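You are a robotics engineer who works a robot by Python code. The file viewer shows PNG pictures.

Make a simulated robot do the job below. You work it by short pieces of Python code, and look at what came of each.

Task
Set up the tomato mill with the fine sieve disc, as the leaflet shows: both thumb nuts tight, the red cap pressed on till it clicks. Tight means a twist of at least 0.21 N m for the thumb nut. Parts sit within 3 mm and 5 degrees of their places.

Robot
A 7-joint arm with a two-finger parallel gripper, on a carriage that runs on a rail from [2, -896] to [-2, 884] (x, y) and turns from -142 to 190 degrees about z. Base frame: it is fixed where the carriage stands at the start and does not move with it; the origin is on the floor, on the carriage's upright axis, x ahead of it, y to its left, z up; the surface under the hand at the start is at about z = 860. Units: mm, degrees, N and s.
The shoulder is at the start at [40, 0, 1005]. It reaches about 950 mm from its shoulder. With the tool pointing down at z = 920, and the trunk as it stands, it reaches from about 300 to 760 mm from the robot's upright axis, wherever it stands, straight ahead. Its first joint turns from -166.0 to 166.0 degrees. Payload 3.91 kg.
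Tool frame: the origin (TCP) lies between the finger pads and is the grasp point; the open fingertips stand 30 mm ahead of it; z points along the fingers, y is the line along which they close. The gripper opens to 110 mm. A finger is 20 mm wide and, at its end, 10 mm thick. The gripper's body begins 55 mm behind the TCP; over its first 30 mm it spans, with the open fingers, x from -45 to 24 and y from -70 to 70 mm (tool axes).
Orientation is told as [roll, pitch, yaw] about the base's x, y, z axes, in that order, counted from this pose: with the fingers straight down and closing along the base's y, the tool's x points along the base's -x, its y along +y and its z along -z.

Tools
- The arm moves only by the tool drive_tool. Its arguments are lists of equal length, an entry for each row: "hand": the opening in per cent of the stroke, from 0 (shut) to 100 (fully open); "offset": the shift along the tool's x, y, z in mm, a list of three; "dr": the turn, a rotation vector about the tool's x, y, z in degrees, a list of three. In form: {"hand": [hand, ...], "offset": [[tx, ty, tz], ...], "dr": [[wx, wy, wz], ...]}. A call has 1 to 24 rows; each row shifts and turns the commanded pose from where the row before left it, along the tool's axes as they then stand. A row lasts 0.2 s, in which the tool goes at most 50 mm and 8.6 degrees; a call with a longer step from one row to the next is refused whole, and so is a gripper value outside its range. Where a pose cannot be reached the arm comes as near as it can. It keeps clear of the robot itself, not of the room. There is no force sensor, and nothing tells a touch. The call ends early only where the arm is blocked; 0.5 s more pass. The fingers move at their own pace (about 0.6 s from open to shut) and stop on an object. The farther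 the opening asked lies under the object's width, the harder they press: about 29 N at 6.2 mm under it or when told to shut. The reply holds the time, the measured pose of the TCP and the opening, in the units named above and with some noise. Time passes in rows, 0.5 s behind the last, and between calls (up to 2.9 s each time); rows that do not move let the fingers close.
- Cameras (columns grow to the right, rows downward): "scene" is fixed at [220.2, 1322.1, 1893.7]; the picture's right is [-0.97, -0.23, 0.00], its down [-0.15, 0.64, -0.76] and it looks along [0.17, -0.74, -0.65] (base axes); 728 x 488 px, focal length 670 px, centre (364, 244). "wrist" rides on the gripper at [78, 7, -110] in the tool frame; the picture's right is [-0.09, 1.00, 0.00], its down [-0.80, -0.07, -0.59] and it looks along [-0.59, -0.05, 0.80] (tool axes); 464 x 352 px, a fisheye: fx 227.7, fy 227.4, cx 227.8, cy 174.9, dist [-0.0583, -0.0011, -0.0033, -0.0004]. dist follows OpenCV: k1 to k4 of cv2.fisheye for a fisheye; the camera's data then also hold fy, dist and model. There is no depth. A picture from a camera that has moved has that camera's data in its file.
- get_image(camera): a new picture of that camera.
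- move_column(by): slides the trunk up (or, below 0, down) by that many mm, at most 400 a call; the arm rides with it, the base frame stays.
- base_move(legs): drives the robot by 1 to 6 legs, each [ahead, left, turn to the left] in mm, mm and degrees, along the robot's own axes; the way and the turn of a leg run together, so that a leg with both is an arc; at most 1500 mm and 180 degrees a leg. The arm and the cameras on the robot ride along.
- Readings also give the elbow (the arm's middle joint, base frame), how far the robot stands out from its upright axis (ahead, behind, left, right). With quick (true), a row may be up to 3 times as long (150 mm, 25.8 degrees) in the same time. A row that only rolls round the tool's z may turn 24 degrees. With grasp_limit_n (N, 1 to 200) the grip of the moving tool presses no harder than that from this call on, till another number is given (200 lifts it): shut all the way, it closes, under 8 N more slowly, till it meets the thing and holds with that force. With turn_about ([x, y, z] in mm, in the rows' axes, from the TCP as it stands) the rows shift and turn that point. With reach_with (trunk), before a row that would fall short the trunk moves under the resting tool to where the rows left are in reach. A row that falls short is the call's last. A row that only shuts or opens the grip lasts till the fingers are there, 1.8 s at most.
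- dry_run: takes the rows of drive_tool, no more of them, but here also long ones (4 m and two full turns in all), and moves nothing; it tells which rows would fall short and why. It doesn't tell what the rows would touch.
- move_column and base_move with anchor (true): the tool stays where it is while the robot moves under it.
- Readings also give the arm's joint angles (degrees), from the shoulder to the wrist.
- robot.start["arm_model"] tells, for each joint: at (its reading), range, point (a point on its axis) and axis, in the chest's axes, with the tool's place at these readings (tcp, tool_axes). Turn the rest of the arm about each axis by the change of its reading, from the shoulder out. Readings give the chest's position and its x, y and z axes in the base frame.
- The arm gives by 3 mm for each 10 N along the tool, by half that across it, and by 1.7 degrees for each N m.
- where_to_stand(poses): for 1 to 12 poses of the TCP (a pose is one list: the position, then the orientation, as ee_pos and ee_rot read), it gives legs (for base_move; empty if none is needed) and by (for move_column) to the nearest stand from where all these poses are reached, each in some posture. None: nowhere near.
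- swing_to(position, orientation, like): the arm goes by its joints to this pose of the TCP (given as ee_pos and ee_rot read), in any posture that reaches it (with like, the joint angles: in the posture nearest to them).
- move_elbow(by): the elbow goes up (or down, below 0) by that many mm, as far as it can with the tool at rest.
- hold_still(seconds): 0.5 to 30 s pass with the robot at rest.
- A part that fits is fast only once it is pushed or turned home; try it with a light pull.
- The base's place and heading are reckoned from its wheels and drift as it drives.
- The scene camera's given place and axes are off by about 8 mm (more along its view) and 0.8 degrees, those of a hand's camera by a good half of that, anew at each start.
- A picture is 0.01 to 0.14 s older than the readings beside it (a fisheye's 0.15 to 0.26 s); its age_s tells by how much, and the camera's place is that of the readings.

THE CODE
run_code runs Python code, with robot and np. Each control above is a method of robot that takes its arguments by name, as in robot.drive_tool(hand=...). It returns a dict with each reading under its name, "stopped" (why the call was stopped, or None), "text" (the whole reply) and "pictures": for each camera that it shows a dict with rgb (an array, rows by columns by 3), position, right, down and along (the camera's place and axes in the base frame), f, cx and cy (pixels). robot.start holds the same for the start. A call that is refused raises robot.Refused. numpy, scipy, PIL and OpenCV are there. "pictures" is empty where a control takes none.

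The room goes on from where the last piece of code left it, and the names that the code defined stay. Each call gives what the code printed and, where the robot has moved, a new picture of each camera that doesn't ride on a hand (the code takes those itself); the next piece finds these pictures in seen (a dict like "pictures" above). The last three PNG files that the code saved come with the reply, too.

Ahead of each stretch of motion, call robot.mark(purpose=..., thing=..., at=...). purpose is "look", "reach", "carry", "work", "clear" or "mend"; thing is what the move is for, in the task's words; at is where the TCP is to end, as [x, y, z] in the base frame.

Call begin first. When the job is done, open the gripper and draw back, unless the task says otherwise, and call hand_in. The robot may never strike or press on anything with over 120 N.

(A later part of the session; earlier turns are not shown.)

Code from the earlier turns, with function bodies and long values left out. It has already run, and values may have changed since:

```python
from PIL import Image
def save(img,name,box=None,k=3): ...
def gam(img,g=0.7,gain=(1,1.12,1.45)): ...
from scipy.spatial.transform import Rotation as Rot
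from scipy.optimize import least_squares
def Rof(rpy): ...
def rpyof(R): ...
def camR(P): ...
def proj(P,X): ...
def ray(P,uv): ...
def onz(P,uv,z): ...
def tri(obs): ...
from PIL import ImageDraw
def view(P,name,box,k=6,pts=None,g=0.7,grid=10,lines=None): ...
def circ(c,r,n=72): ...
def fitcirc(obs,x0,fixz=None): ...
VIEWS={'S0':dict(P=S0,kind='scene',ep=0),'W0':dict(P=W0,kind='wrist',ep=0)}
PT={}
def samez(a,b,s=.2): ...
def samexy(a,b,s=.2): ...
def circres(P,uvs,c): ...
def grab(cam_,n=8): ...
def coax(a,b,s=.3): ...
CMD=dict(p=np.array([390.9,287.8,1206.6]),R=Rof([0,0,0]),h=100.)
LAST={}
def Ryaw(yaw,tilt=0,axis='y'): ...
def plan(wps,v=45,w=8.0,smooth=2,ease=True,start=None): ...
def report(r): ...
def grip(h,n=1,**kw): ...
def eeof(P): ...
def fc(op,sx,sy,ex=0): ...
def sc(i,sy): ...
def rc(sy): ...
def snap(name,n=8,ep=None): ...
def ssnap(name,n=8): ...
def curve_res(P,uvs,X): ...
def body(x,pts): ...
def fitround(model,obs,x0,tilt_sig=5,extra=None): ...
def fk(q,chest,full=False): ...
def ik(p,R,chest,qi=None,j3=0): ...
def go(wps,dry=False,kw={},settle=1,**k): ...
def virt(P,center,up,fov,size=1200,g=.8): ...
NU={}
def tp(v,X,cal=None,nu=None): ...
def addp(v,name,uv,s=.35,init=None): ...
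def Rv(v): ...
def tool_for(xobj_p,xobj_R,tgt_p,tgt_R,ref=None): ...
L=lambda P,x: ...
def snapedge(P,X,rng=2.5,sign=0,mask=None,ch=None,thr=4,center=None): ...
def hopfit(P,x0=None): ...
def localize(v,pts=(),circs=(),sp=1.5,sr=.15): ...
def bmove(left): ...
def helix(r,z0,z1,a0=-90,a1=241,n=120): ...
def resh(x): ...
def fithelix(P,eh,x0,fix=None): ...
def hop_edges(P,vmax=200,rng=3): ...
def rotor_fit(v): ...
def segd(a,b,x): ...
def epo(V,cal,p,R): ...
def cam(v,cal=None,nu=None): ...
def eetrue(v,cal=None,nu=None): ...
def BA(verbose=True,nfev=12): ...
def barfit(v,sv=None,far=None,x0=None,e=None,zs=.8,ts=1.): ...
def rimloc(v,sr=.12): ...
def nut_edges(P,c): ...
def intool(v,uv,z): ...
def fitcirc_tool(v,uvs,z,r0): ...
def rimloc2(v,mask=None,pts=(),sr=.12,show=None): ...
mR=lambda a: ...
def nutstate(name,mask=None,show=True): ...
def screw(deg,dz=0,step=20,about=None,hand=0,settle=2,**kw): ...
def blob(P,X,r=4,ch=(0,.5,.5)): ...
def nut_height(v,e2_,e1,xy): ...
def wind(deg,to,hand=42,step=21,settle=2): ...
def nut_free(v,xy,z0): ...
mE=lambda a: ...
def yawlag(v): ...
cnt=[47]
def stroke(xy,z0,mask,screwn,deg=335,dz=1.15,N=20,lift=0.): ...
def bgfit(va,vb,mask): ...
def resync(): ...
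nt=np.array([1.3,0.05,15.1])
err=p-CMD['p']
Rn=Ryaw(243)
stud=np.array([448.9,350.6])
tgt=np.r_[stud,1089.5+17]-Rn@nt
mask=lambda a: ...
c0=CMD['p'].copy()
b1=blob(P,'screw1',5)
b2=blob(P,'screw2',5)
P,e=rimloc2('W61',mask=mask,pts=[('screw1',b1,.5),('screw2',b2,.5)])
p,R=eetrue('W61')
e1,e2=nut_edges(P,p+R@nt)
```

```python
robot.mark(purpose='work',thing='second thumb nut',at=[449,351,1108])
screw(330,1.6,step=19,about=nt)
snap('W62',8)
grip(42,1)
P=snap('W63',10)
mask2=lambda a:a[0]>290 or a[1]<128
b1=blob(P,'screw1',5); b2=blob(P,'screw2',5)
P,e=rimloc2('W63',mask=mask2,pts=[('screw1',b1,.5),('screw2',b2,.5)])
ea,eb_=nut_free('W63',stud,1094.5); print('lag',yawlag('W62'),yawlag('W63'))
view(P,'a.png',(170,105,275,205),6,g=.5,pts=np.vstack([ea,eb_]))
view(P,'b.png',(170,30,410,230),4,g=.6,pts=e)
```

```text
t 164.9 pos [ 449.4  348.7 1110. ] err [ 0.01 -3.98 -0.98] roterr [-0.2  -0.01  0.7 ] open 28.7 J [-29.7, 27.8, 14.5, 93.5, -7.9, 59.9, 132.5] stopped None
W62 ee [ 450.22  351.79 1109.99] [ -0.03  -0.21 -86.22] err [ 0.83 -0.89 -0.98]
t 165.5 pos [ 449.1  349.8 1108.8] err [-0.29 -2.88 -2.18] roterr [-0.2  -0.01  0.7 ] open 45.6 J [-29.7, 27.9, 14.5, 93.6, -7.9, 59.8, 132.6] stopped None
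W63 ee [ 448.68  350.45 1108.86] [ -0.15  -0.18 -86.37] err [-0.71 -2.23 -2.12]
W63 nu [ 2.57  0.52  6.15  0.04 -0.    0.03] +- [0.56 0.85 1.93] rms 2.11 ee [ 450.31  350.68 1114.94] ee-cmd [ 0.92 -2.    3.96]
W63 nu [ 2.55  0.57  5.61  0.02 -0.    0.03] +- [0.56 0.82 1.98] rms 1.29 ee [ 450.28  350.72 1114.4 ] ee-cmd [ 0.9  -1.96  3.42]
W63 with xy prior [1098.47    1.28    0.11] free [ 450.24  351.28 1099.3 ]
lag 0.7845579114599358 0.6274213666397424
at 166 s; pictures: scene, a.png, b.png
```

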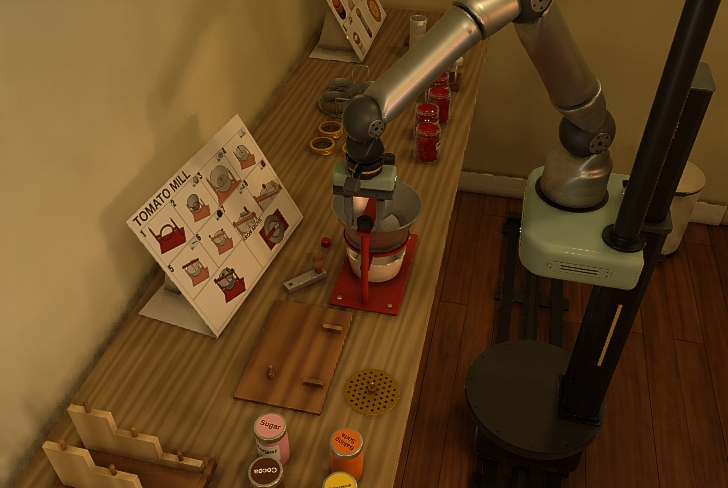

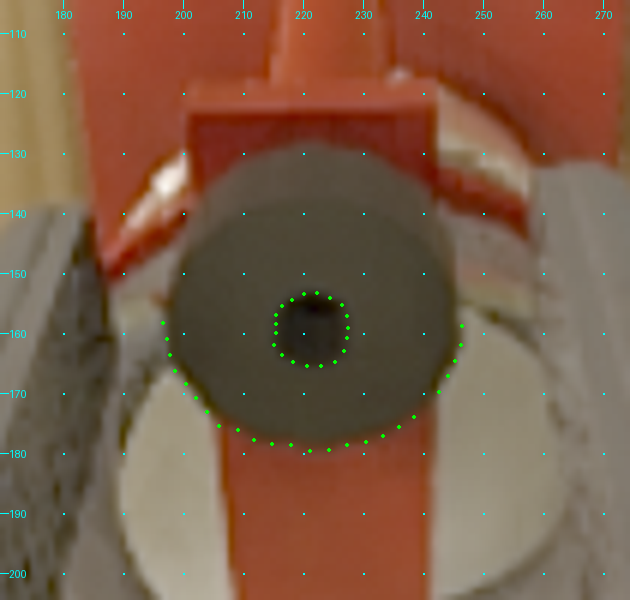

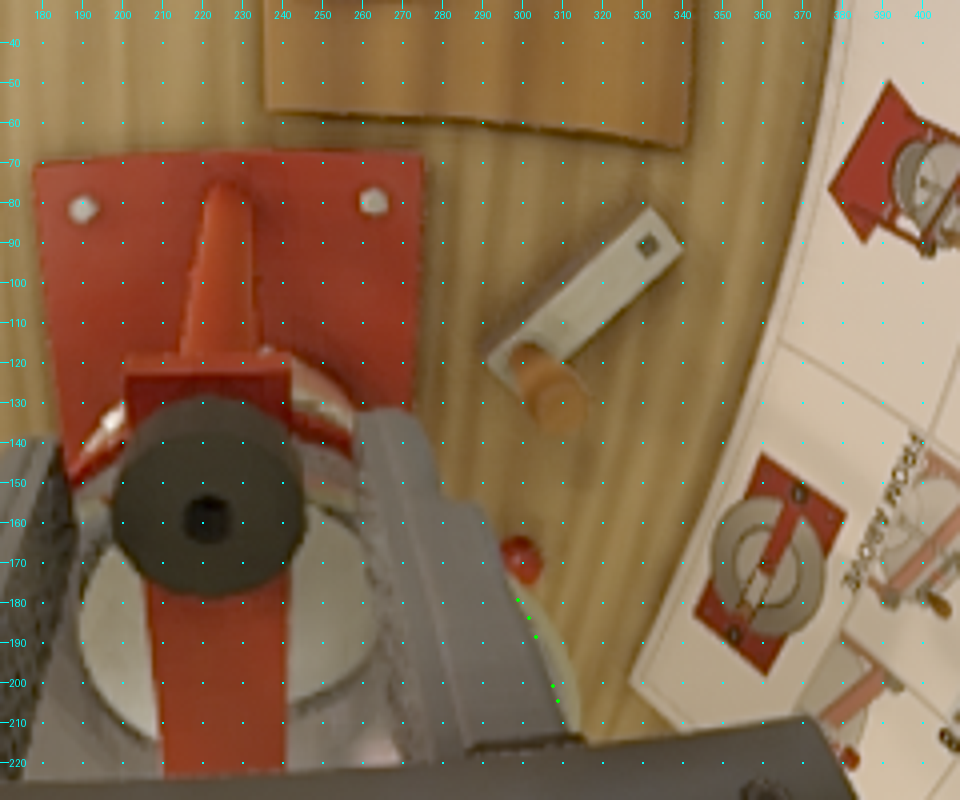

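```python
def locL(v,sp=1.0):
    NU.pop(v,None); P=cam(v)
    pts=[(n,blob(P,n,5),.5) for n in ('screw1','screw2')]
    return localize(v,pts=pts,sp=sp,sr=.15)
def nutz(v,z0):
    P=cam(v); p,R=eetrue(v); c=np.r_[stud,z0]
    for it in range(3):
        a=snapedge(P,circ(c,14.92,60)[:-1],rng=2.5,sign=0,thr=1.5,mask=lambda u:u[1]>proj(P,c)[0,1]-3)
        b=snapedge(P,circ(c,4.2,20)[:-1],rng=2.5,sign=1,thr=1.0)
        r=least_squares(lambda x:np.r_[circres(P,a,np.r_[x,14.92])/.3,circres(P,b,np.r_[x,4.2])/1.,(x[:2]-stud)/.7],c,loss='soft_l1'); c=r.x
    print(v,'nut top',c,'in tool',R.T@(c-p)); return c,a,b
P=locL('W63'); c,a,b=nutz('W63',1094.3)
for v in ['W61','W62']:
    p,R=eetrue(v); e1,e2=nut_edges(cam(v),p+R@nt); print(v,p,fitcirc_tool(v,e2,nt[2],4))
view(P,'a.png',(170,105,275,205),8,g=.5,pts=np.vstack([a,b]))
view(cam('W62'),'b.png',(170,105,275,205),8,g=.5)
```

```text
W63 nu [ 1.44 -0.16  0.09 -0.01 -0.09  0.01] +- [0.93 0.67 0.96] rms 0.54 ee [ 449.17  349.99 1108.88] ee-cmd [-0.22 -2.69 -2.1 ]
W63 nut top [ 449.17  350.64 1093.95] in tool [ 0.7   0.05 14.93]
W61 [ 448.46  349.33 1110.55] [1.41 0.08 4.22]
W62 [ 449.28  351.49 1109.92] [1.3  0.08 4.12]
at 166 s; pictures: a.png, b.png
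```

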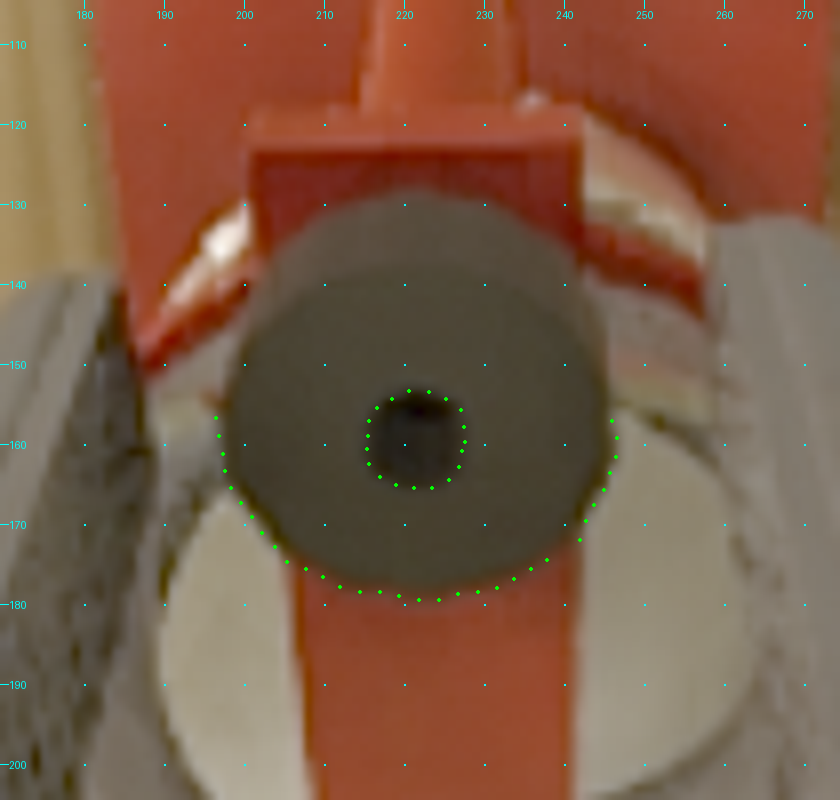

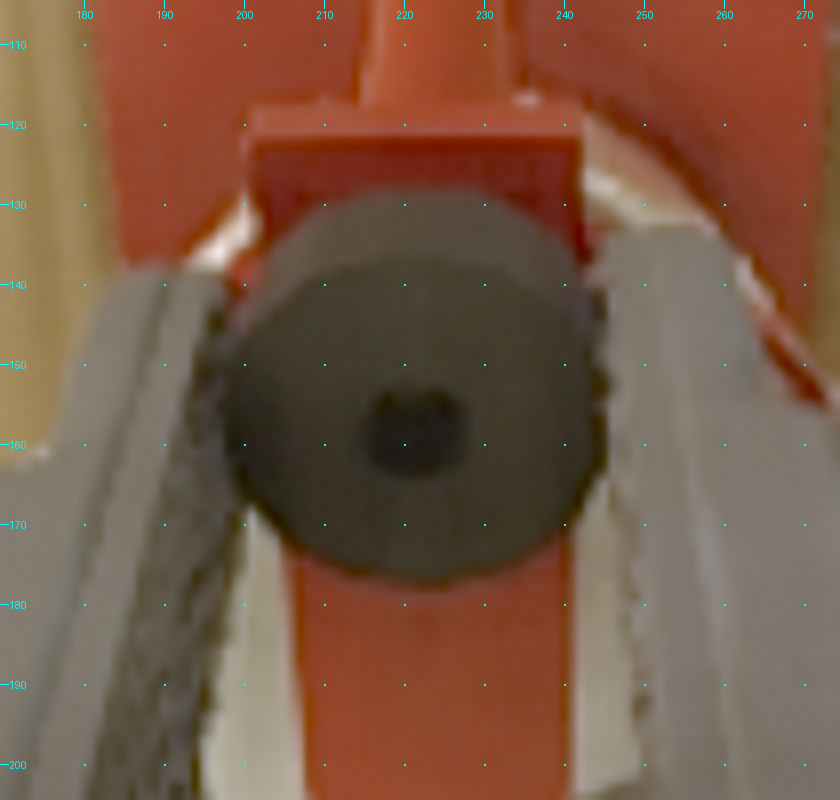

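```python
def strokeL(back,deg,dz,z,xy=(449.1,353.5),z0=1093):
    wind(-back,[xy[0],xy[1],z],settle=0)
    grip(0,1,grasp_limit_n=200)
    screw(deg,dz,step=19,about=[0,0,0])
    a='W%d'%cnt[0]; b='W%d'%(cnt[0]+1); cnt[0]+=2
    snap(a,8); l1=np.degrees(Rot.from_matrix(Rof(LAST['ee_rot'])@CMD['R'].T).as_rotvec())[2]
    grip(42,1); P=snap(b,10); l2=np.degrees(Rot.from_matrix(Rof(LAST['ee_rot'])@CMD['R'].T).as_rotvec())[2]
    P=locL(b); c,ea,eb=nutz(b,z0); print('yaw lag held',round(yawlag(a),2),round(l1,2),'released',round(yawlag(b),2),round(l2,2))
    view(cam(a),'a.png',(170,105,275,205),6,g=.5); view(P,'b.png',(170,105,275,205),6,g=.5,pts=np.vstack([ea,eb]))
    return c
cnt[0]=64
c=strokeL(333,365,1.3,1112.0,z0=1093)
```

```text
t 169.2 pos [ 448.   350.9 1110.6] err [-1.1 -2.6 -1.4] roterr [-0.21 -0.23  0.8 ] open 45.6 J [7.1, 58.0, 83.3, 93.6, -58.4, 82.6, -164.7] stopped None
t 170.1 pos [ 448.8  350.6 1110.6] err [-0.3 -2.9 -1.4] roterr [-0.21 -0.23  0.8 ] open 26.7 J [7.1, 57.9, 83.2, 93.6, -58.4, 82.6, -164.7] stopped None
t 174.6 pos [ 449.4  350.6 1108.6] err [ 0.3 -2.9 -2.1] roterr [-0.22  0.01  0.2 ] open 26.7 J [-35.1, 27.5, 7.4, 93.4, -4.1, 59.6, 162.2] stopped None
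W64 ee [ 448.57  351.67 1109.23] [  -0.09   -0.23 -118.78] err [-0.53 -1.83 -1.47]
t 175.2 pos [ 449.8  351.2 1107.6] err [ 0.7 -2.3 -3.1] roterr [-0.22  0.01  0.5 ] open 46.2 J [-35.0, 27.6, 7.6, 93.4, -4.1, 59.4, 162.0] stopped None
W65 ee [ 450.49  353.83 1108.12] [  -0.02   -0.16 -118.39] err [ 1.39  0.33 -2.58]
W65 nu [-0.32 -1.32  0.11 -0.09  0.03  0.  ] +- [0.69 0.9  0.97] rms 0.51 ee [ 449.22  352.22 1108.16] ee-cmd [ 0.12 -1.28 -2.54]
W65 nut top [ 450.05  351.   1093.11] in tool [-0.61  1.32 15.05]
yaw lag held 0.22 0.2 released 0.61 0.5
at 175 s; pictures: scene, a.png, b.png
```

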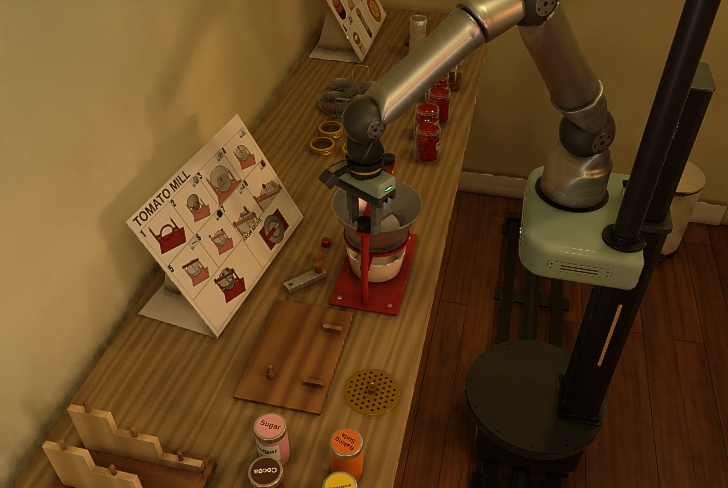

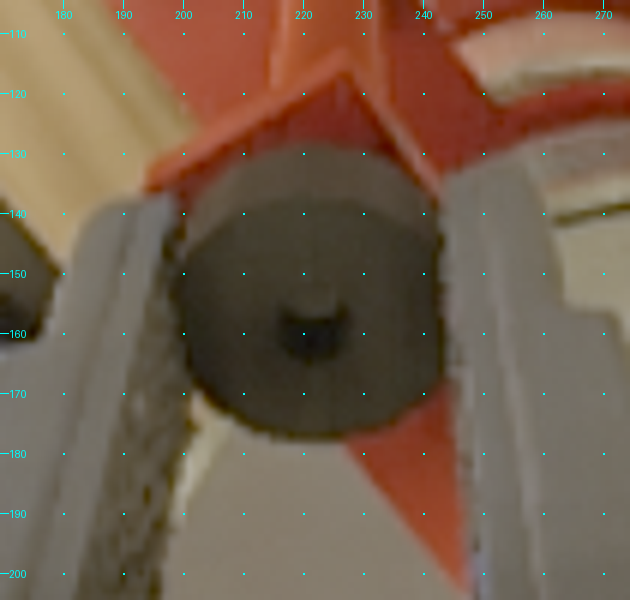

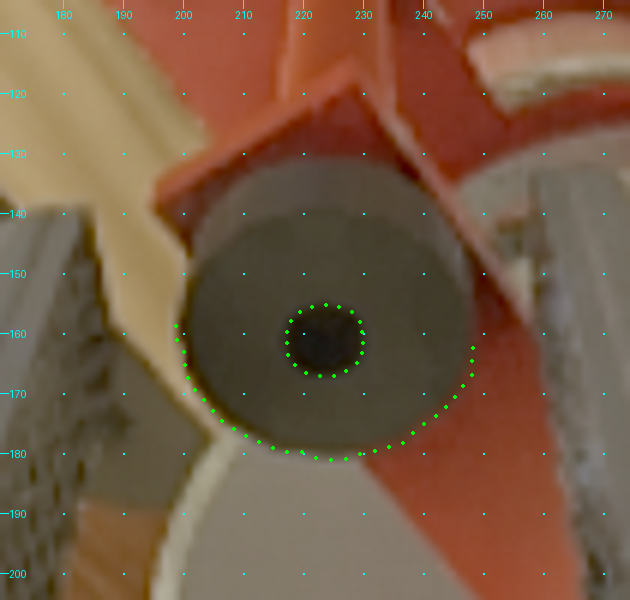

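```python
c=strokeL(366,369,1.3,1111.5,xy=(449.2,353.0),z0=1091.9)
if c[2]>1091.0:
    c=strokeL(369,370,1.3,1111.0,xy=(449.2,353.0),z0=1090.7)
```

```text
t 179.3 pos [ 449.2  351.7 1108.3] err [ 0.  -1.3 -3.2] roterr [-0.18  0.08  0.8 ] open 46.2 J [7.0, 57.8, 82.8, 93.4, -57.9, 82.4, -165.9] stopped None
t 180.2 pos [ 449.6  351.8 1108.3] err [ 0.4 -1.2 -3.2] roterr [-0.35 -0.07  0.4 ] open 27.3 J [7.0, 57.6, 82.7, 93.5, -57.9, 82.2, -165.6] stopped None
t 184.7 pos [ 450.3  351.4 1107.6] err [ 1.1 -1.6 -2.6] roterr [-0.12  0.19  0.3 ] open 27.2 J [-35.3, 27.5, 7.0, 93.6, -3.8, 59.2, 164.8] stopped None
W66 ee [ 449.1   351.79 1107.61] [  -0.02   -0.08 -121.59] err [-0.1  -1.21 -2.59]
t 185.4 pos [ 449.3  351.1 1106.1] err [ 0.1 -1.9 -4.1] roterr [-0.09  0.05  0.8 ] open 45.9 J [-35.3, 27.4, 7.1, 93.8, -3.8, 59.1, 164.6] stopped None
W67 ee [ 448.41  352.89 1106.58] [  -0.1    -0.05 -121.31] err [-0.79 -0.11 -3.62]
W67 nu [ 1.08 -2.4   0.26 -0.1  -0.07  0.01] +- [0.89 1.04 1.02] rms 0.96 ee [ 448.54  350.2  1106.77] ee-cmd [-0.66 -2.8  -3.43]
W67 nut top [ 450.03  350.27 1091.48] in tool [ 0.86  1.23 15.29]
yaw lag held 0.41 0.3 released 0.69 0.8
t 189.5 pos [ 448.3  350.7 1107.6] err [-0.9 -2.3 -3.4] roterr [-0.21 -0.24  0.6 ] open 45.9 J [7.2, 58.4, 83.3, 93.9, -58.9, 82.5, -165.3] stopped None
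t 190.6 pos [ 448.8  350.6 1107.5] err [-0.4 -2.4 -3.5] roterr [-0.21 -0.24  0.7 ] open 28.1 J [7.2, 58.4, 83.3, 93.9, -58.9, 82.4, -165.3] stopped None
t 195.1 pos [ 448.6  348.5 1103.9] err [-0.6 -4.5 -5.8] roterr [-0.22  0.02  0.4 ] open 26.9 J [-34.4, 27.7, 8.2, 93.8, -4.5, 59.1, 166.4] stopped None
W68 ee [ 449.27  350.97 1104.9 ] [  -0.02   -0.29 -122.7 ] err [ 0.07 -2.03 -4.8 ]
t 195.7 pos [ 450.   350.5 1103.3] err [ 0.8 -2.5 -6.4] roterr [-0.11  0.19  0.7 ] open 46.0 J [-34.4, 27.8, 8.3, 93.7, -4.6, 59.1, 166.2] stopped None
W69 ee [ 450.08  353.42 1104.54] [   0.08   -0.25 -122.33] err [ 0.88  0.42 -5.16]
W69 nu [ 0.34 -1.47 -0.04 -0.09 -0.03  0.  ] +- [0.69 0.92 0.96] rms 0.57 ee [ 449.47  351.65 1104.43] ee-cmd [ 0.27 -1.35 -5.27]
W69 nut top [ 449.28  350.73 1090.16] in tool [-0.81  0.3  14.28]
yaw lag held 0.3 0.4 released 0.67 0.7
at 196 s; pictures: scene, a.png, b.png
```

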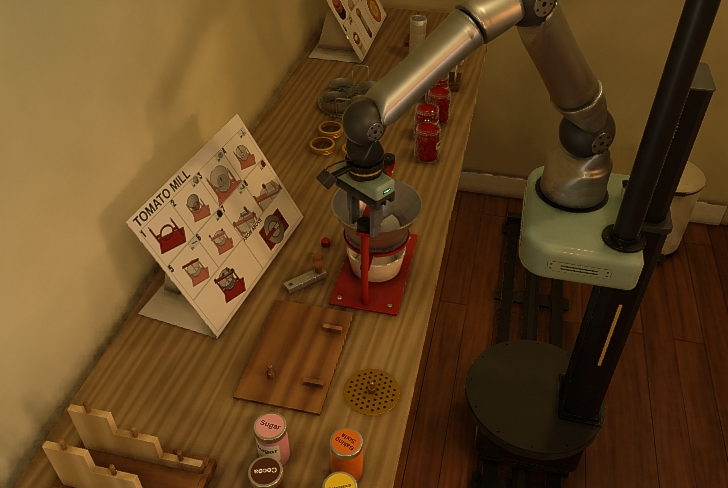

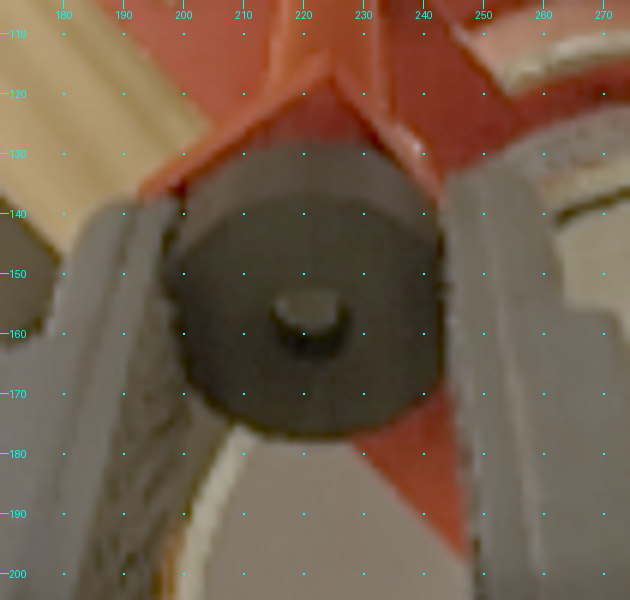

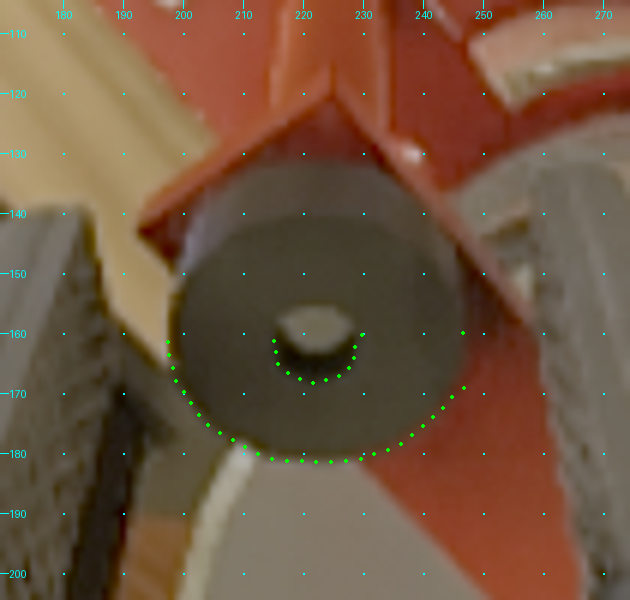

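```python
c=strokeL(170,170,0.3,1113.2,xy=(449.2,352.8),z0=1090.2)
```

```text
t 198.0 pos [ 447.8  350.9 1108.1] err [-1.4 -1.9 -5.1] roterr [-0.07  0.07  0.7 ] open 46.0 J [-8.9, 34.1, 44.9, 93.6, -26.4, 63.5, 12.9] stopped None
t 198.5 pos [ 449.   350.7 1108.5] err [-0.2 -2.1 -4.7] roterr [-0.14 -0.01  0.7 ] open 27.9 J [-8.9, 34.1, 44.8, 93.6, -26.4, 63.5, 12.9] stopped None
t 200.8 pos [ 449.8  352.  1106. ] err [ 0.6 -0.8 -6.9] roterr [-0.17  0.11  0.5 ] open 27.9 J [-35.2, 27.6, 7.3, 93.3, -4.0, 59.5, 165.9] stopped None
W70 ee [ 449.8   351.5  1108.15] [   0.02   -0.19 -122.46] err [ 0.6  -1.3  -4.75]
t 201.4 pos [ 449.8  352.1 1106. ] err [ 0.6 -0.7 -6.9] roterr [-0.17  0.11  0.5 ] open 45.7 J [-35.2, 27.7, 7.3, 93.3, -4.0, 59.5, 165.9] stopped None
W71 ee [ 449.71  351.55 1108.16] [  -0.01   -0.19 -122.5 ] err [ 0.51 -1.25 -4.74]
W71 nu [ 0.54 -0.15  0.08 -0.01 -0.05 -0.  ] +- [0.73 0.66 0.96] rms 0.27 ee [ 449.3   351.11 1108.18] ee-cmd [ 0.1  -1.69 -4.72]
W71 nut top [ 449.65  350.68 1091.  ] in tool [-0.13  0.51 17.18]
yaw lag held 0.54 0.5 released 0.5 0.5
at 201 s; pictures: scene, a.png, b.png
```

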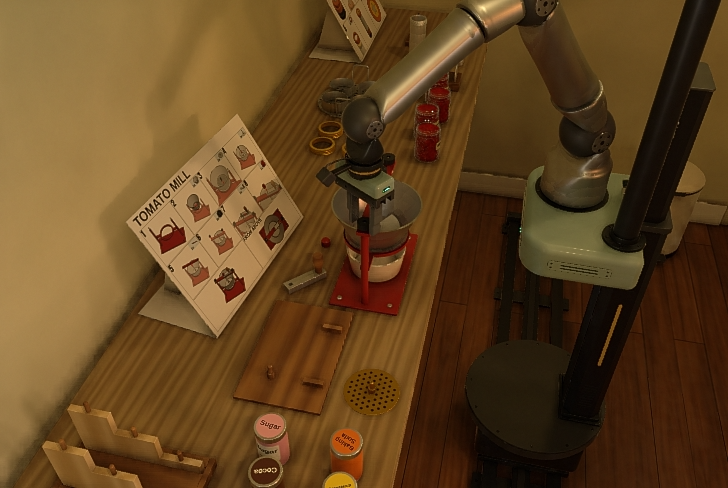

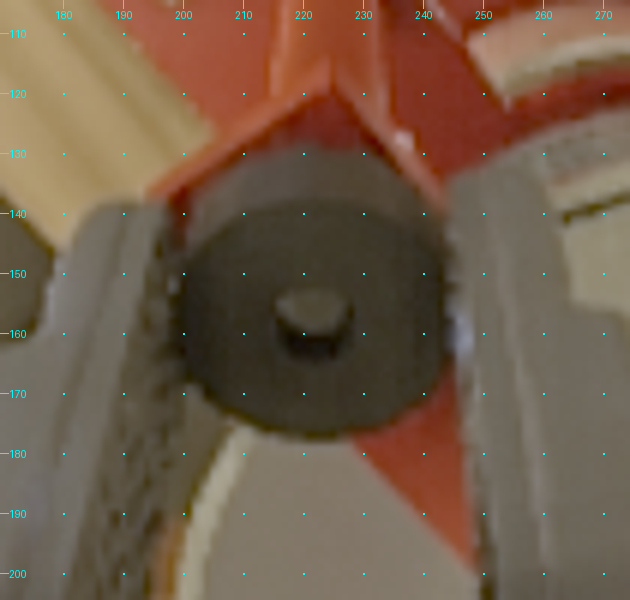

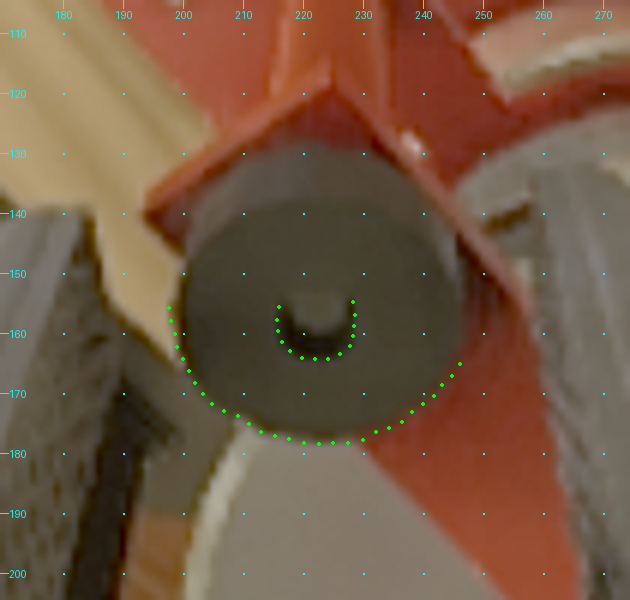

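```python
print([k for k in VIEWS if k[0]=='W'][-32:])
def tile(vs,box,k=14,g=.45,name='a.png',cols=4):
    ims=[]
    for v in vs:
        P=cam(v); im=Image.fromarray(gam(P['rgb'],g).astype(np.uint8)).crop(box); a=np.array(im).astype(float)
        a=(a-a.min())/(np.percentile(a,99)-a.min())*255; im=Image.fromarray(a.clip(0,255).astype(np.uint8)).resize((im.width*k,im.height*k),Image.BICUBIC)
        ImageDraw.Draw(im).text((3,3),v,fill=(0,255,255)); ims.append(im)
    w,h=ims[0].size; rows=(len(ims)+cols-1)//cols; o=Image.new('RGB',(w*cols,h*rows))
    for i,im in enumerate(ims): o.paste(im,((i%cols)*w,(i//cols)*h))
    o.save(name)
tile(['W64','W65','W66','W67','W68','W69','W70','W71'],(210,148,234,172),10)
vs=[k for k in VIEWS if k[0]=='W' and k[1:].isdigit() and 46<=int(k[1:])<=55]
tile(vs,(210,148,234,172),10,name='b.png')
for v in vs+['W62','W63','W64','W65','W66','W67','W68','W69','W70','W71']: print(v,eetrue(v)[0],round(yawlag(v),2),VIEWS[v]['cmd']['h'],rpyof(VIEWS[v]['cmd']['R']))
```

```text
['W40', 'W41', 'W42', 'W43', 'W44', 'W45', 'W46', 'W47', 'W48', 'W49', 'W50', 'W51', 'W52', 'W53', 'W54', 'W55', 'W56', 'W57', 'W58', 'W59', 'W60', 'W61', 'W62', 'W63', 'W64', 'W65', 'W66', 'W67', 'W68', 'W69', 'W70', 'W71']
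W46 [ 449.97  120.98 1111.  ] 0.27 42 [   0.    0. -145.]
W47 [ 451.52  121.19 1108.25] -0.02 0 [   0.    0. -145.]
W48 [ 449.24  121.01 1108.53] 0.46 42 [   0.    0. -145.]
W49 [ 450.71  121.28 1107.29] 0.41 0 [   0.    0. -145.]
W50 [ 449.64  122.3  1106.56] 0.19 42 [   0.    0. -145.]
W51 [ 448.67  120.77 1108.93] 0.69 0 [   0.    0. -145.]
W52 [ 449.72  121.61 1108.93] 0.83 0 [   0.    0. -153.]
W53 [ 449.54  121.16 1110.24] 0.26 42 [   0.    0. -153.]
W54 [ 449.98  121.28 1107.15] 1.16 0 [   0.    0. -145.]
W55 [ 448.39  120.64 1108.54] 0.48 42 [   0.    0. -145.]
W62 [ 449.28  351.49 1109.92] 0.78 0 [  0.   0. -87.]
W63 [ 449.17  349.99 1108.88] 0.63 42 [  0.   0. -87.]
W64 [ 447.62  351.38 1109.16] 0.22 0 [   0.    0. -119.]
W65 [ 449.22  352.22 1108.16] 0.61 42 [   0.    0. -119.]
W66 [ 448.15  351.49 1107.54] 0.41 0 [   0.    0. -122.]
W67 [ 448.54  350.2  1106.77] 0.69 42 [   0.    0. -122.]
W68 [ 448.32  350.67 1104.84] 0.3 0 [   0.    0. -123.]
W69 [ 449.47  351.65 1104.43] 0.67 42 [   0.    0. -123.]
W70 [ 448.85  351.2  1108.09] 0.54 0 [   0.    0. -123.]
W71 [ 449.3   351.11 1108.18] 0.5 42 [   0.    0. -123.]
at 201 s; pictures: a.png, b.png
```

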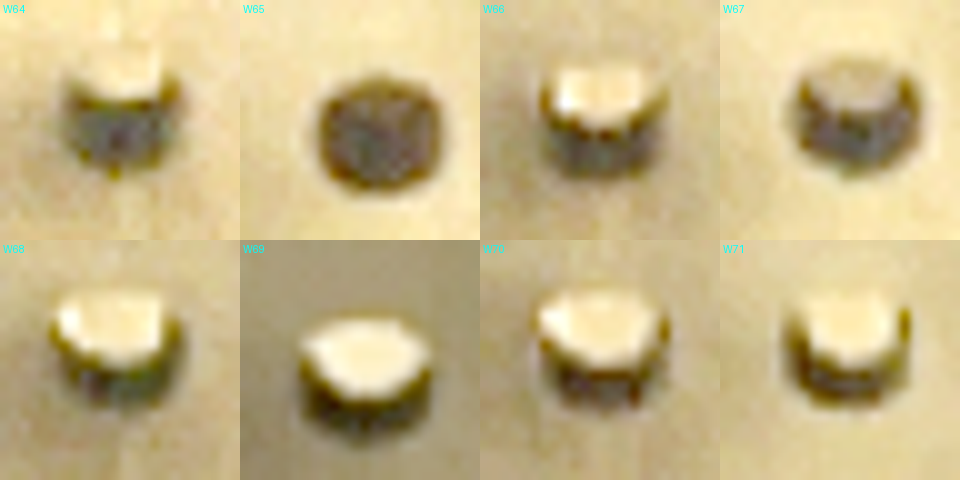

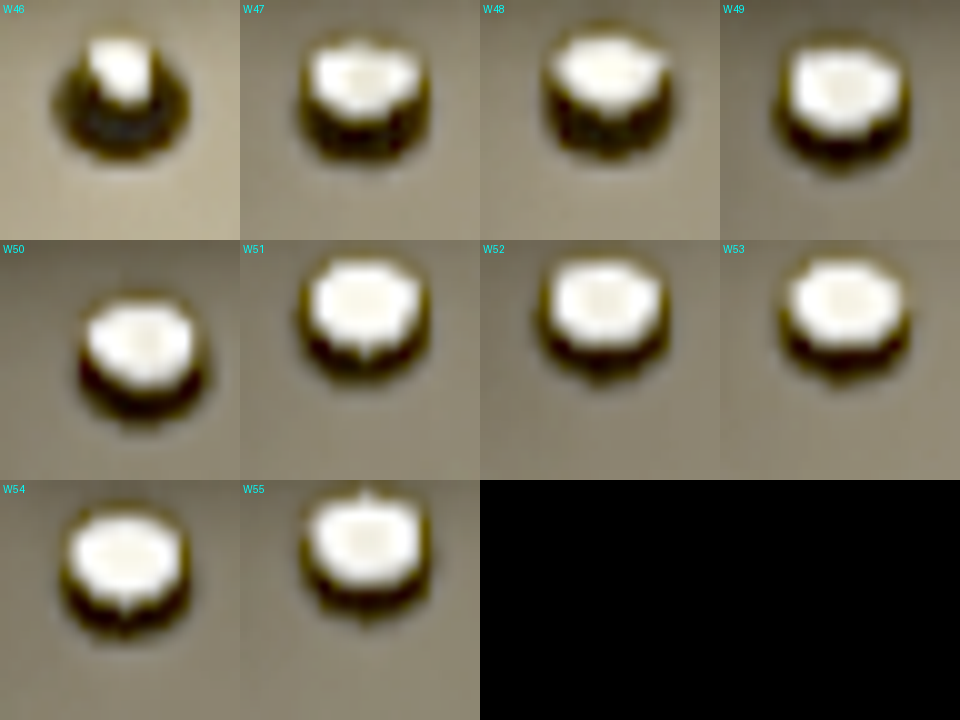

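```python
def crescent(v):
    P=cam(v); g=P['rgb'].astype(float).mean(2)
    sub=g[148:174,210:234]
    # column centre by darkness
    bg=np.median(np.r_[g[168:172,214:230].ravel()])
    dk=np.clip(bg-sub,0,None); cx=(dk.sum(0)*np.arange(210,234)).sum()/dk.sum()
    x0=int(round(cx)); pr=g[148:174,x0-2:x0+3].mean(1); i=np.argmin(pr); lo=pr[i]
    top=pr[max(0,i-8):i].max(); bot=np.median(pr[i+4:i+7])
    def cross(a,b,lev,st):
        j=i
        while pr[j]<lev: j+=st
        return j-st*(pr[j]-lev)/(pr[j]-pr[j-st])
    y1=cross(0,0,(lo+top)/2,-1); y2=cross(0,0,(lo+bot)/2,1)
    return round(y2-y1,2),round(lo,1),round(top,1),round(bot,1)
for v in ['W46','W47','W48','W49','W50','W51','W52','W53','W54','W55','W64','W66','W67','W68','W69','W70','W71']: print(v,crescent(v))
```

```text
W46 (np.float64(7.1), np.float64(1.2), np.float64(73.9), np.float64(23.9))
W47 (np.float64(6.04), np.float64(0.5), np.float64(126.8), np.float64(39.6))
W48 (np.float64(6.52), np.float64(0.9), np.float64(127.3), np.float64(43.1))
W49 (np.float64(5.33), np.float64(0.5), np.float64(155.9), np.float64(37.8))
W50 (np.float64(5.74), np.float64(1.7), np.float64(163.6), np.float64(42.0))
W51 (np.float64(5.13), np.float64(1.3), np.float64(159.1), np.float64(40.1))
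W52 (np.float64(4.69), np.float64(1.6), np.float64(143.1), np.float64(37.0))
W53 (np.float64(4.76), np.float64(1.5), np.float64(157.0), np.float64(40.4))
W54 (np.float64(5.11), np.float64(1.1), np.float64(163.7), np.float64(40.5))
W55 (np.float64(4.78), np.float64(1.6), np.float64(164.7), np.float64(43.0))
W64 (np.float64(7.78), np.float64(1.6), np.float64(11.1), np.float64(7.3))
W66 (np.float64(6.11), np.float64(1.3), np.float64(15.8), np.float64(5.0))
W67 (np.float64(7.39), np.float64(1.6), np.float64(14.6), np.float64(9.1))
W68 (np.float64(5.27), np.float64(1.4), np.float64(16.0), np.float64(6.1))
W69 (np.float64(5.31), np.float64(1.1), np.float64(36.5), np.float64(11.4))
W70 (np.float64(5.46), np.float64(1.2), np.float64(18.9), np.float64(7.4))
W71 (np.float64(5.59), np.float64(1.8), np.float64(16.4), np.float64(13.4))
at 201 s; pictures: none, as the robot has not moved
```

```python
def lagnow(n=6):
    P=grab('wrist',n); p,R=eeof(P); return round(np.degrees(Rot.from_matrix(R@CMD['R'].T).as_rotvec())[2],2),p
wind(-240,[449.2,352.6,1113.0],settle=0)
grip(0,1,grasp_limit_n=200)
l0=lagnow(); print('after grip',l0)
screw(120,0.3,step=17.5,about=[0,0,0],settle=1)
l1=lagnow(); print('after 120',l1)
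snap('W72',8)
view(cam('W72'),'a.png',(170,105,275,205),6,g=.5)
```

```text
t 204.3 pos [ 447.7  351.5 1107.6] err [-1.5 -1.1 -5.4] roterr [ 0.05 -0.09  0.6 ] open 45.7 J [-0.4, 40.7, 59.8, 93.9, -37.6, 67.8, -48.8] stopped None
t 204.8 pos [ 448.1  351.7 1107.8] err [-1.1 -0.9 -5.2] roterr [-0.22 -0.45  0.8 ] open 29.0 J [-0.7, 40.5, 59.7, 93.9, -37.9, 67.8, -48.7] stopped None
after grip (np.float64(0.89), array([ 449.79,  352.8 , 1108.05]))
t 207.1 pos [ 447.9  351.  1107.5] err [-1.3 -1.6 -5.2] roterr [-0.1  0.1  1.2] open 27.3 J [-16.7, 30.8, 32.9, 93.7, -18.6, 61.2, 56.6] stopped None
after 120 (np.float64(1.17), array([ 448.79,  349.87, 1107.15]))
W72 ee [ 448.79  349.87 1107.15] [-0.29  0.07 -1.83] err [-0.41 -2.73 -5.55]
at 207 s; pictures: scene, a.png
```

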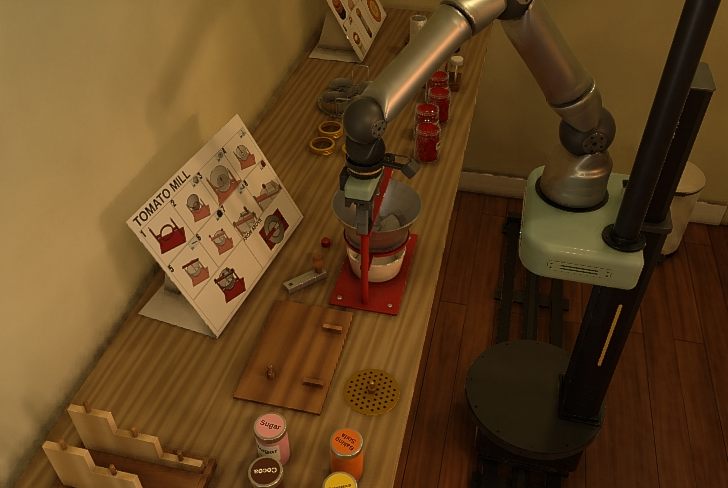

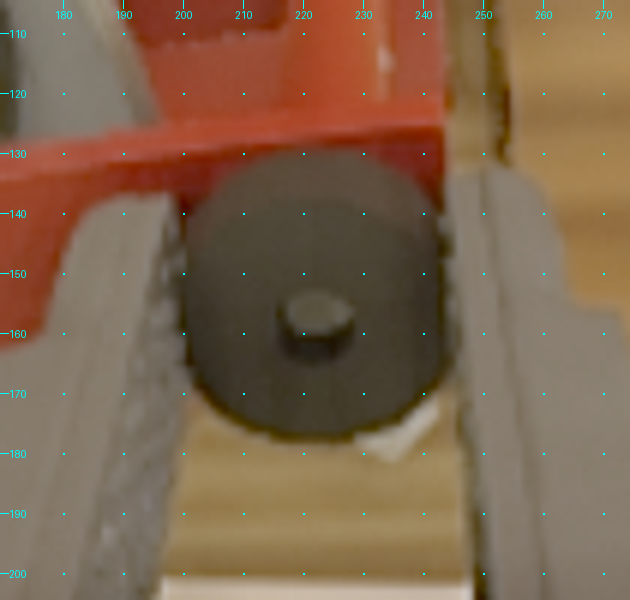

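```python
screw(70,0.0,step=14,about=[0,0,0],settle=1)
snap('W73',8)
grip(42,1); P=snap('W74',10)
print('lag held',yawlag('W73'),'released',yawlag('W74'))
print(crescent('W72'),crescent('W73'),crescent('W74'))
view(cam('W73'),'a.png',(170,105,275,205),6,g=.5)
view(P,'b.png',(0,0,464,352),2,g=.6,grid=50)
```

```text
t 208.5 pos [ 448.7  353.  1108.6] err [-0.5  0.4 -4.1] roterr [ 0.03 -0.1   0.7 ] open 28.9 J [-27.2, 28.2, 18.1, 93.5, -9.8, 59.9, 120.1] stopped None
W73 ee [ 450.1   351.11 1108.51] [ -0.14  -0.07 -72.21] err [ 0.9  -1.49 -4.19]
t 209.7 pos [ 449.7  350.9 1108.1] err [ 0.5 -1.7 -4.6] roterr [ 0.03 -0.1   0.6 ] open 46.6 J [-27.2, 28.2, 18.1, 93.6, -9.8, 59.7, 120.1] stopped None
W74 ee [ 450.58  351.36 1107.15] [ -0.05   0.04 -72.22] err [ 1.38 -1.24 -5.55]
lag held 0.7947378543315992 released 0.7829410254158254
(np.float64(5.22), np.float64(3.2), np.float64(21.9), np.float64(10.1)) (np.float64(5.59), np.float64(2.4), np.float64(17.6), np.float64(9.3)) (np.float64(5.01), np.float64(3.0), np.float64(19.0), np.float64(14.9))
at 210 s; pictures: scene, a.png, b.png
```

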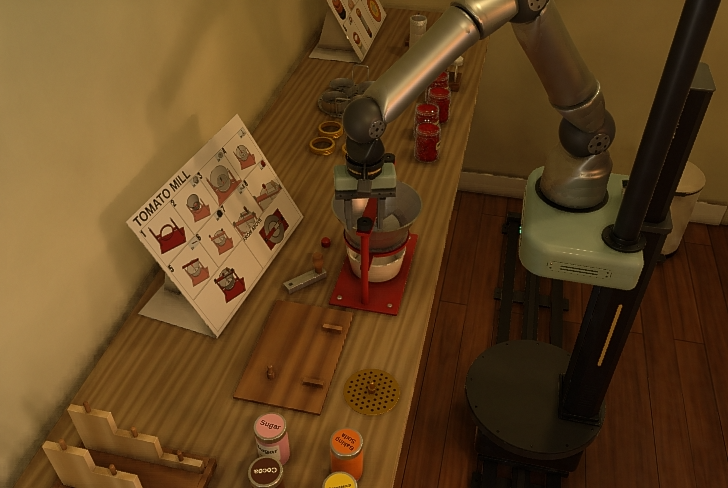

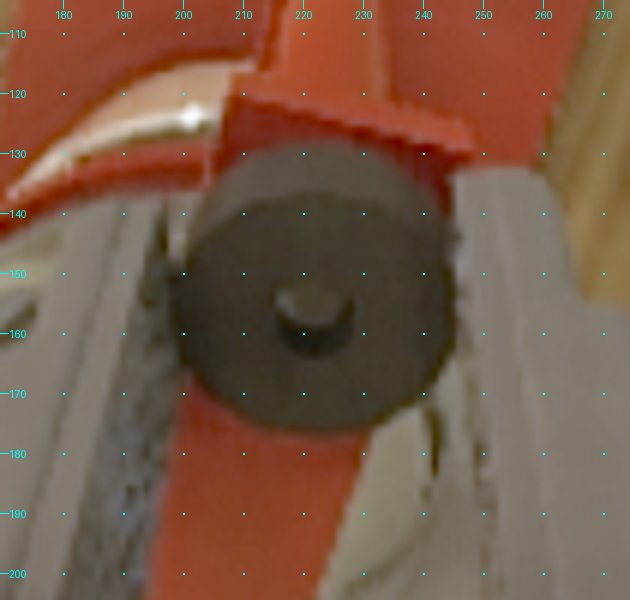

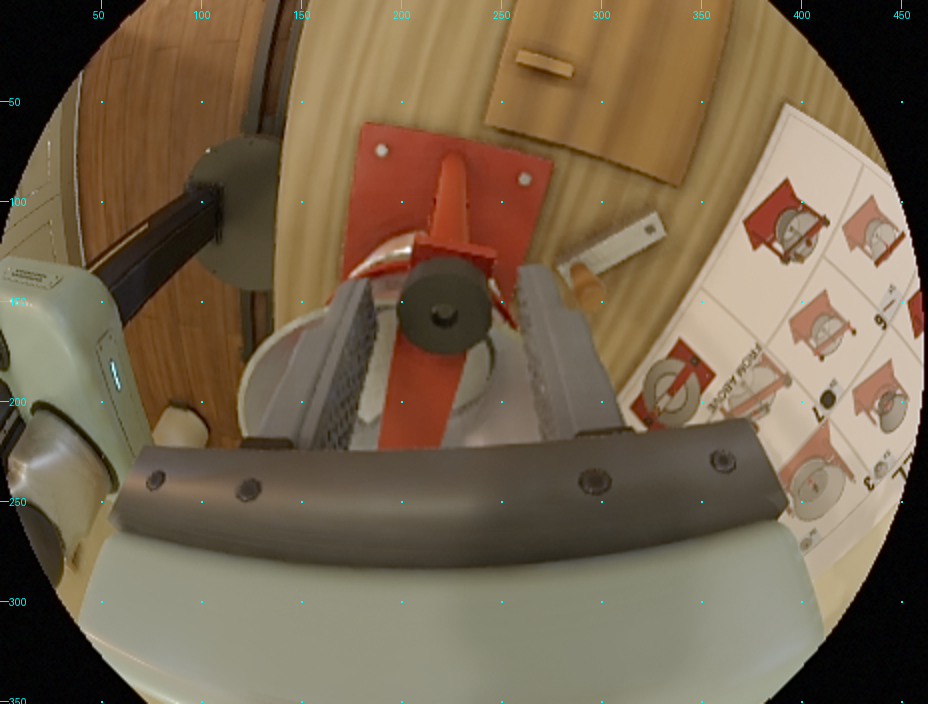

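```python
for v in ['W62','W61','W74']:
    if v!='W61': locL(v)
names=['crankh','crankc1','crankc2','crankc3','crankc4','knobtop']
for v,f in [('W63','a.png'),('W61','b.png'),('W74','c.png')]:
    P=cam(v); U=proj(P,np.array([PT[n] for n in names])); c=U.mean(0).astype(int)
    view(P,f,(c[0]-38,c[1]-38,c[0]+38,c[1]+38),11,g=.6,pts=U)
print({n:PT[n] for n in names})
```

```text
W62 nu [-0.41 -1.26  0.34 -0.08  0.04  0.02] +- [0.71 0.95 1.04] rms 0.61 ee [ 448.87  350.23 1110.26] ee-cmd [-0.52 -2.45 -0.72]
W74 nu [-0.1  -0.39  0.01 -0.03  0.01 -0.01] +- [0.65 0.7  0.95] rms 0.21 ee [ 449.53  350.67 1107.1 ] ee-cmd [ 0.33 -1.93 -5.6 ]
{'crankh': array([616.92, 342.27, 875.37]), 'crankc1': array([633.83, 343.18, 875.34]), 'crankc2': array([615.91, 359.24, 875.4 ]), 'crankc3': array([568.49, 270.6 , 875.36]), 'crankc4': array([550.75, 287.02, 875.38]), 'knobtop': array([568.6 , 289.31, 923.68])}
at 210 s; pictures: a.png, b.png, c.png
```

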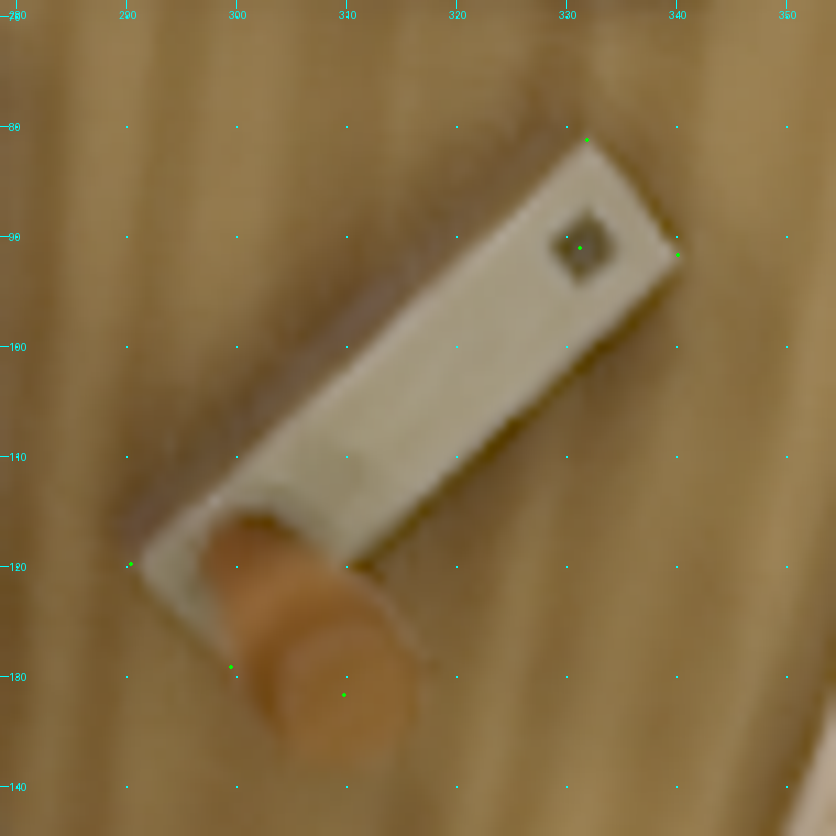

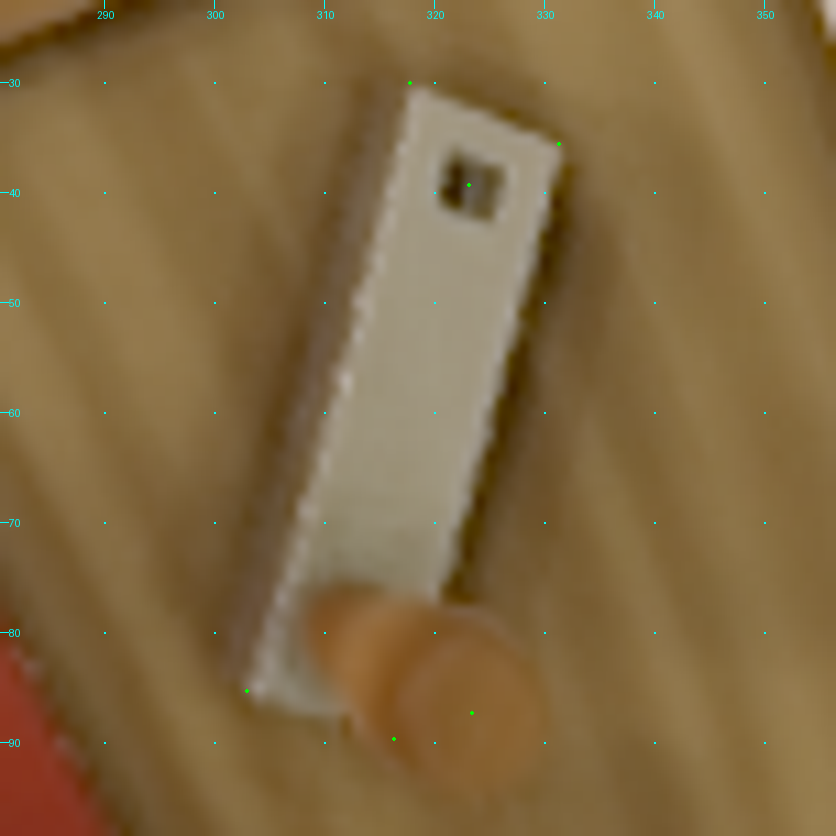

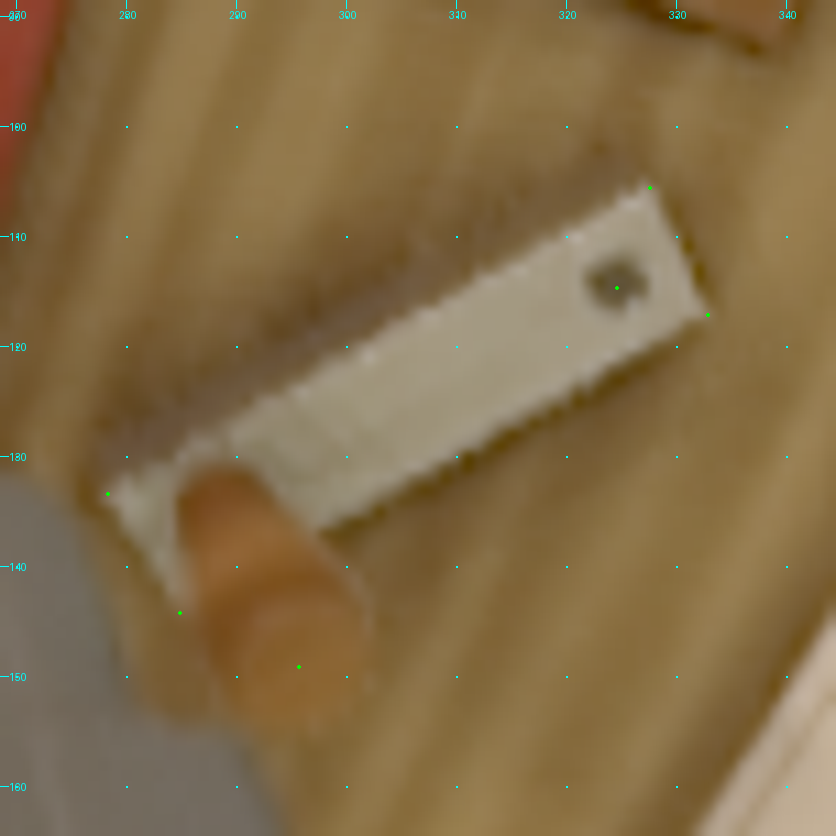

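```python
print(LAST.keys()); ch=np.array(LAST['chest']['position']) if isinstance(LAST['chest'],dict) else None
print(LAST['chest'],LAST['elbow'] if 'elbow' in LAST else '')
```

```text
dict_keys(['stopped', 'text', 'time', 'ee_pos', 'ee_rot', 'opening', 'joint angles', 'elbow', "joints allow a turn about the tool's z of", 'trunk travel left (down, up)', 'robot x, y, heading', 'stands out', 'chest position', 'chest axes', 'pictures'])
Traceback (most recent call last):
  File "code109", line 1, in <module>
    print(LAST.keys()); ch=np.array(LAST['chest']['position']) if isinstance(LAST['chest'],dict) else None
                                                                             ~~~~^^^^^^^^^
KeyError: 'chest'
at 210 s; pictures: none, as the robot has not moved
```

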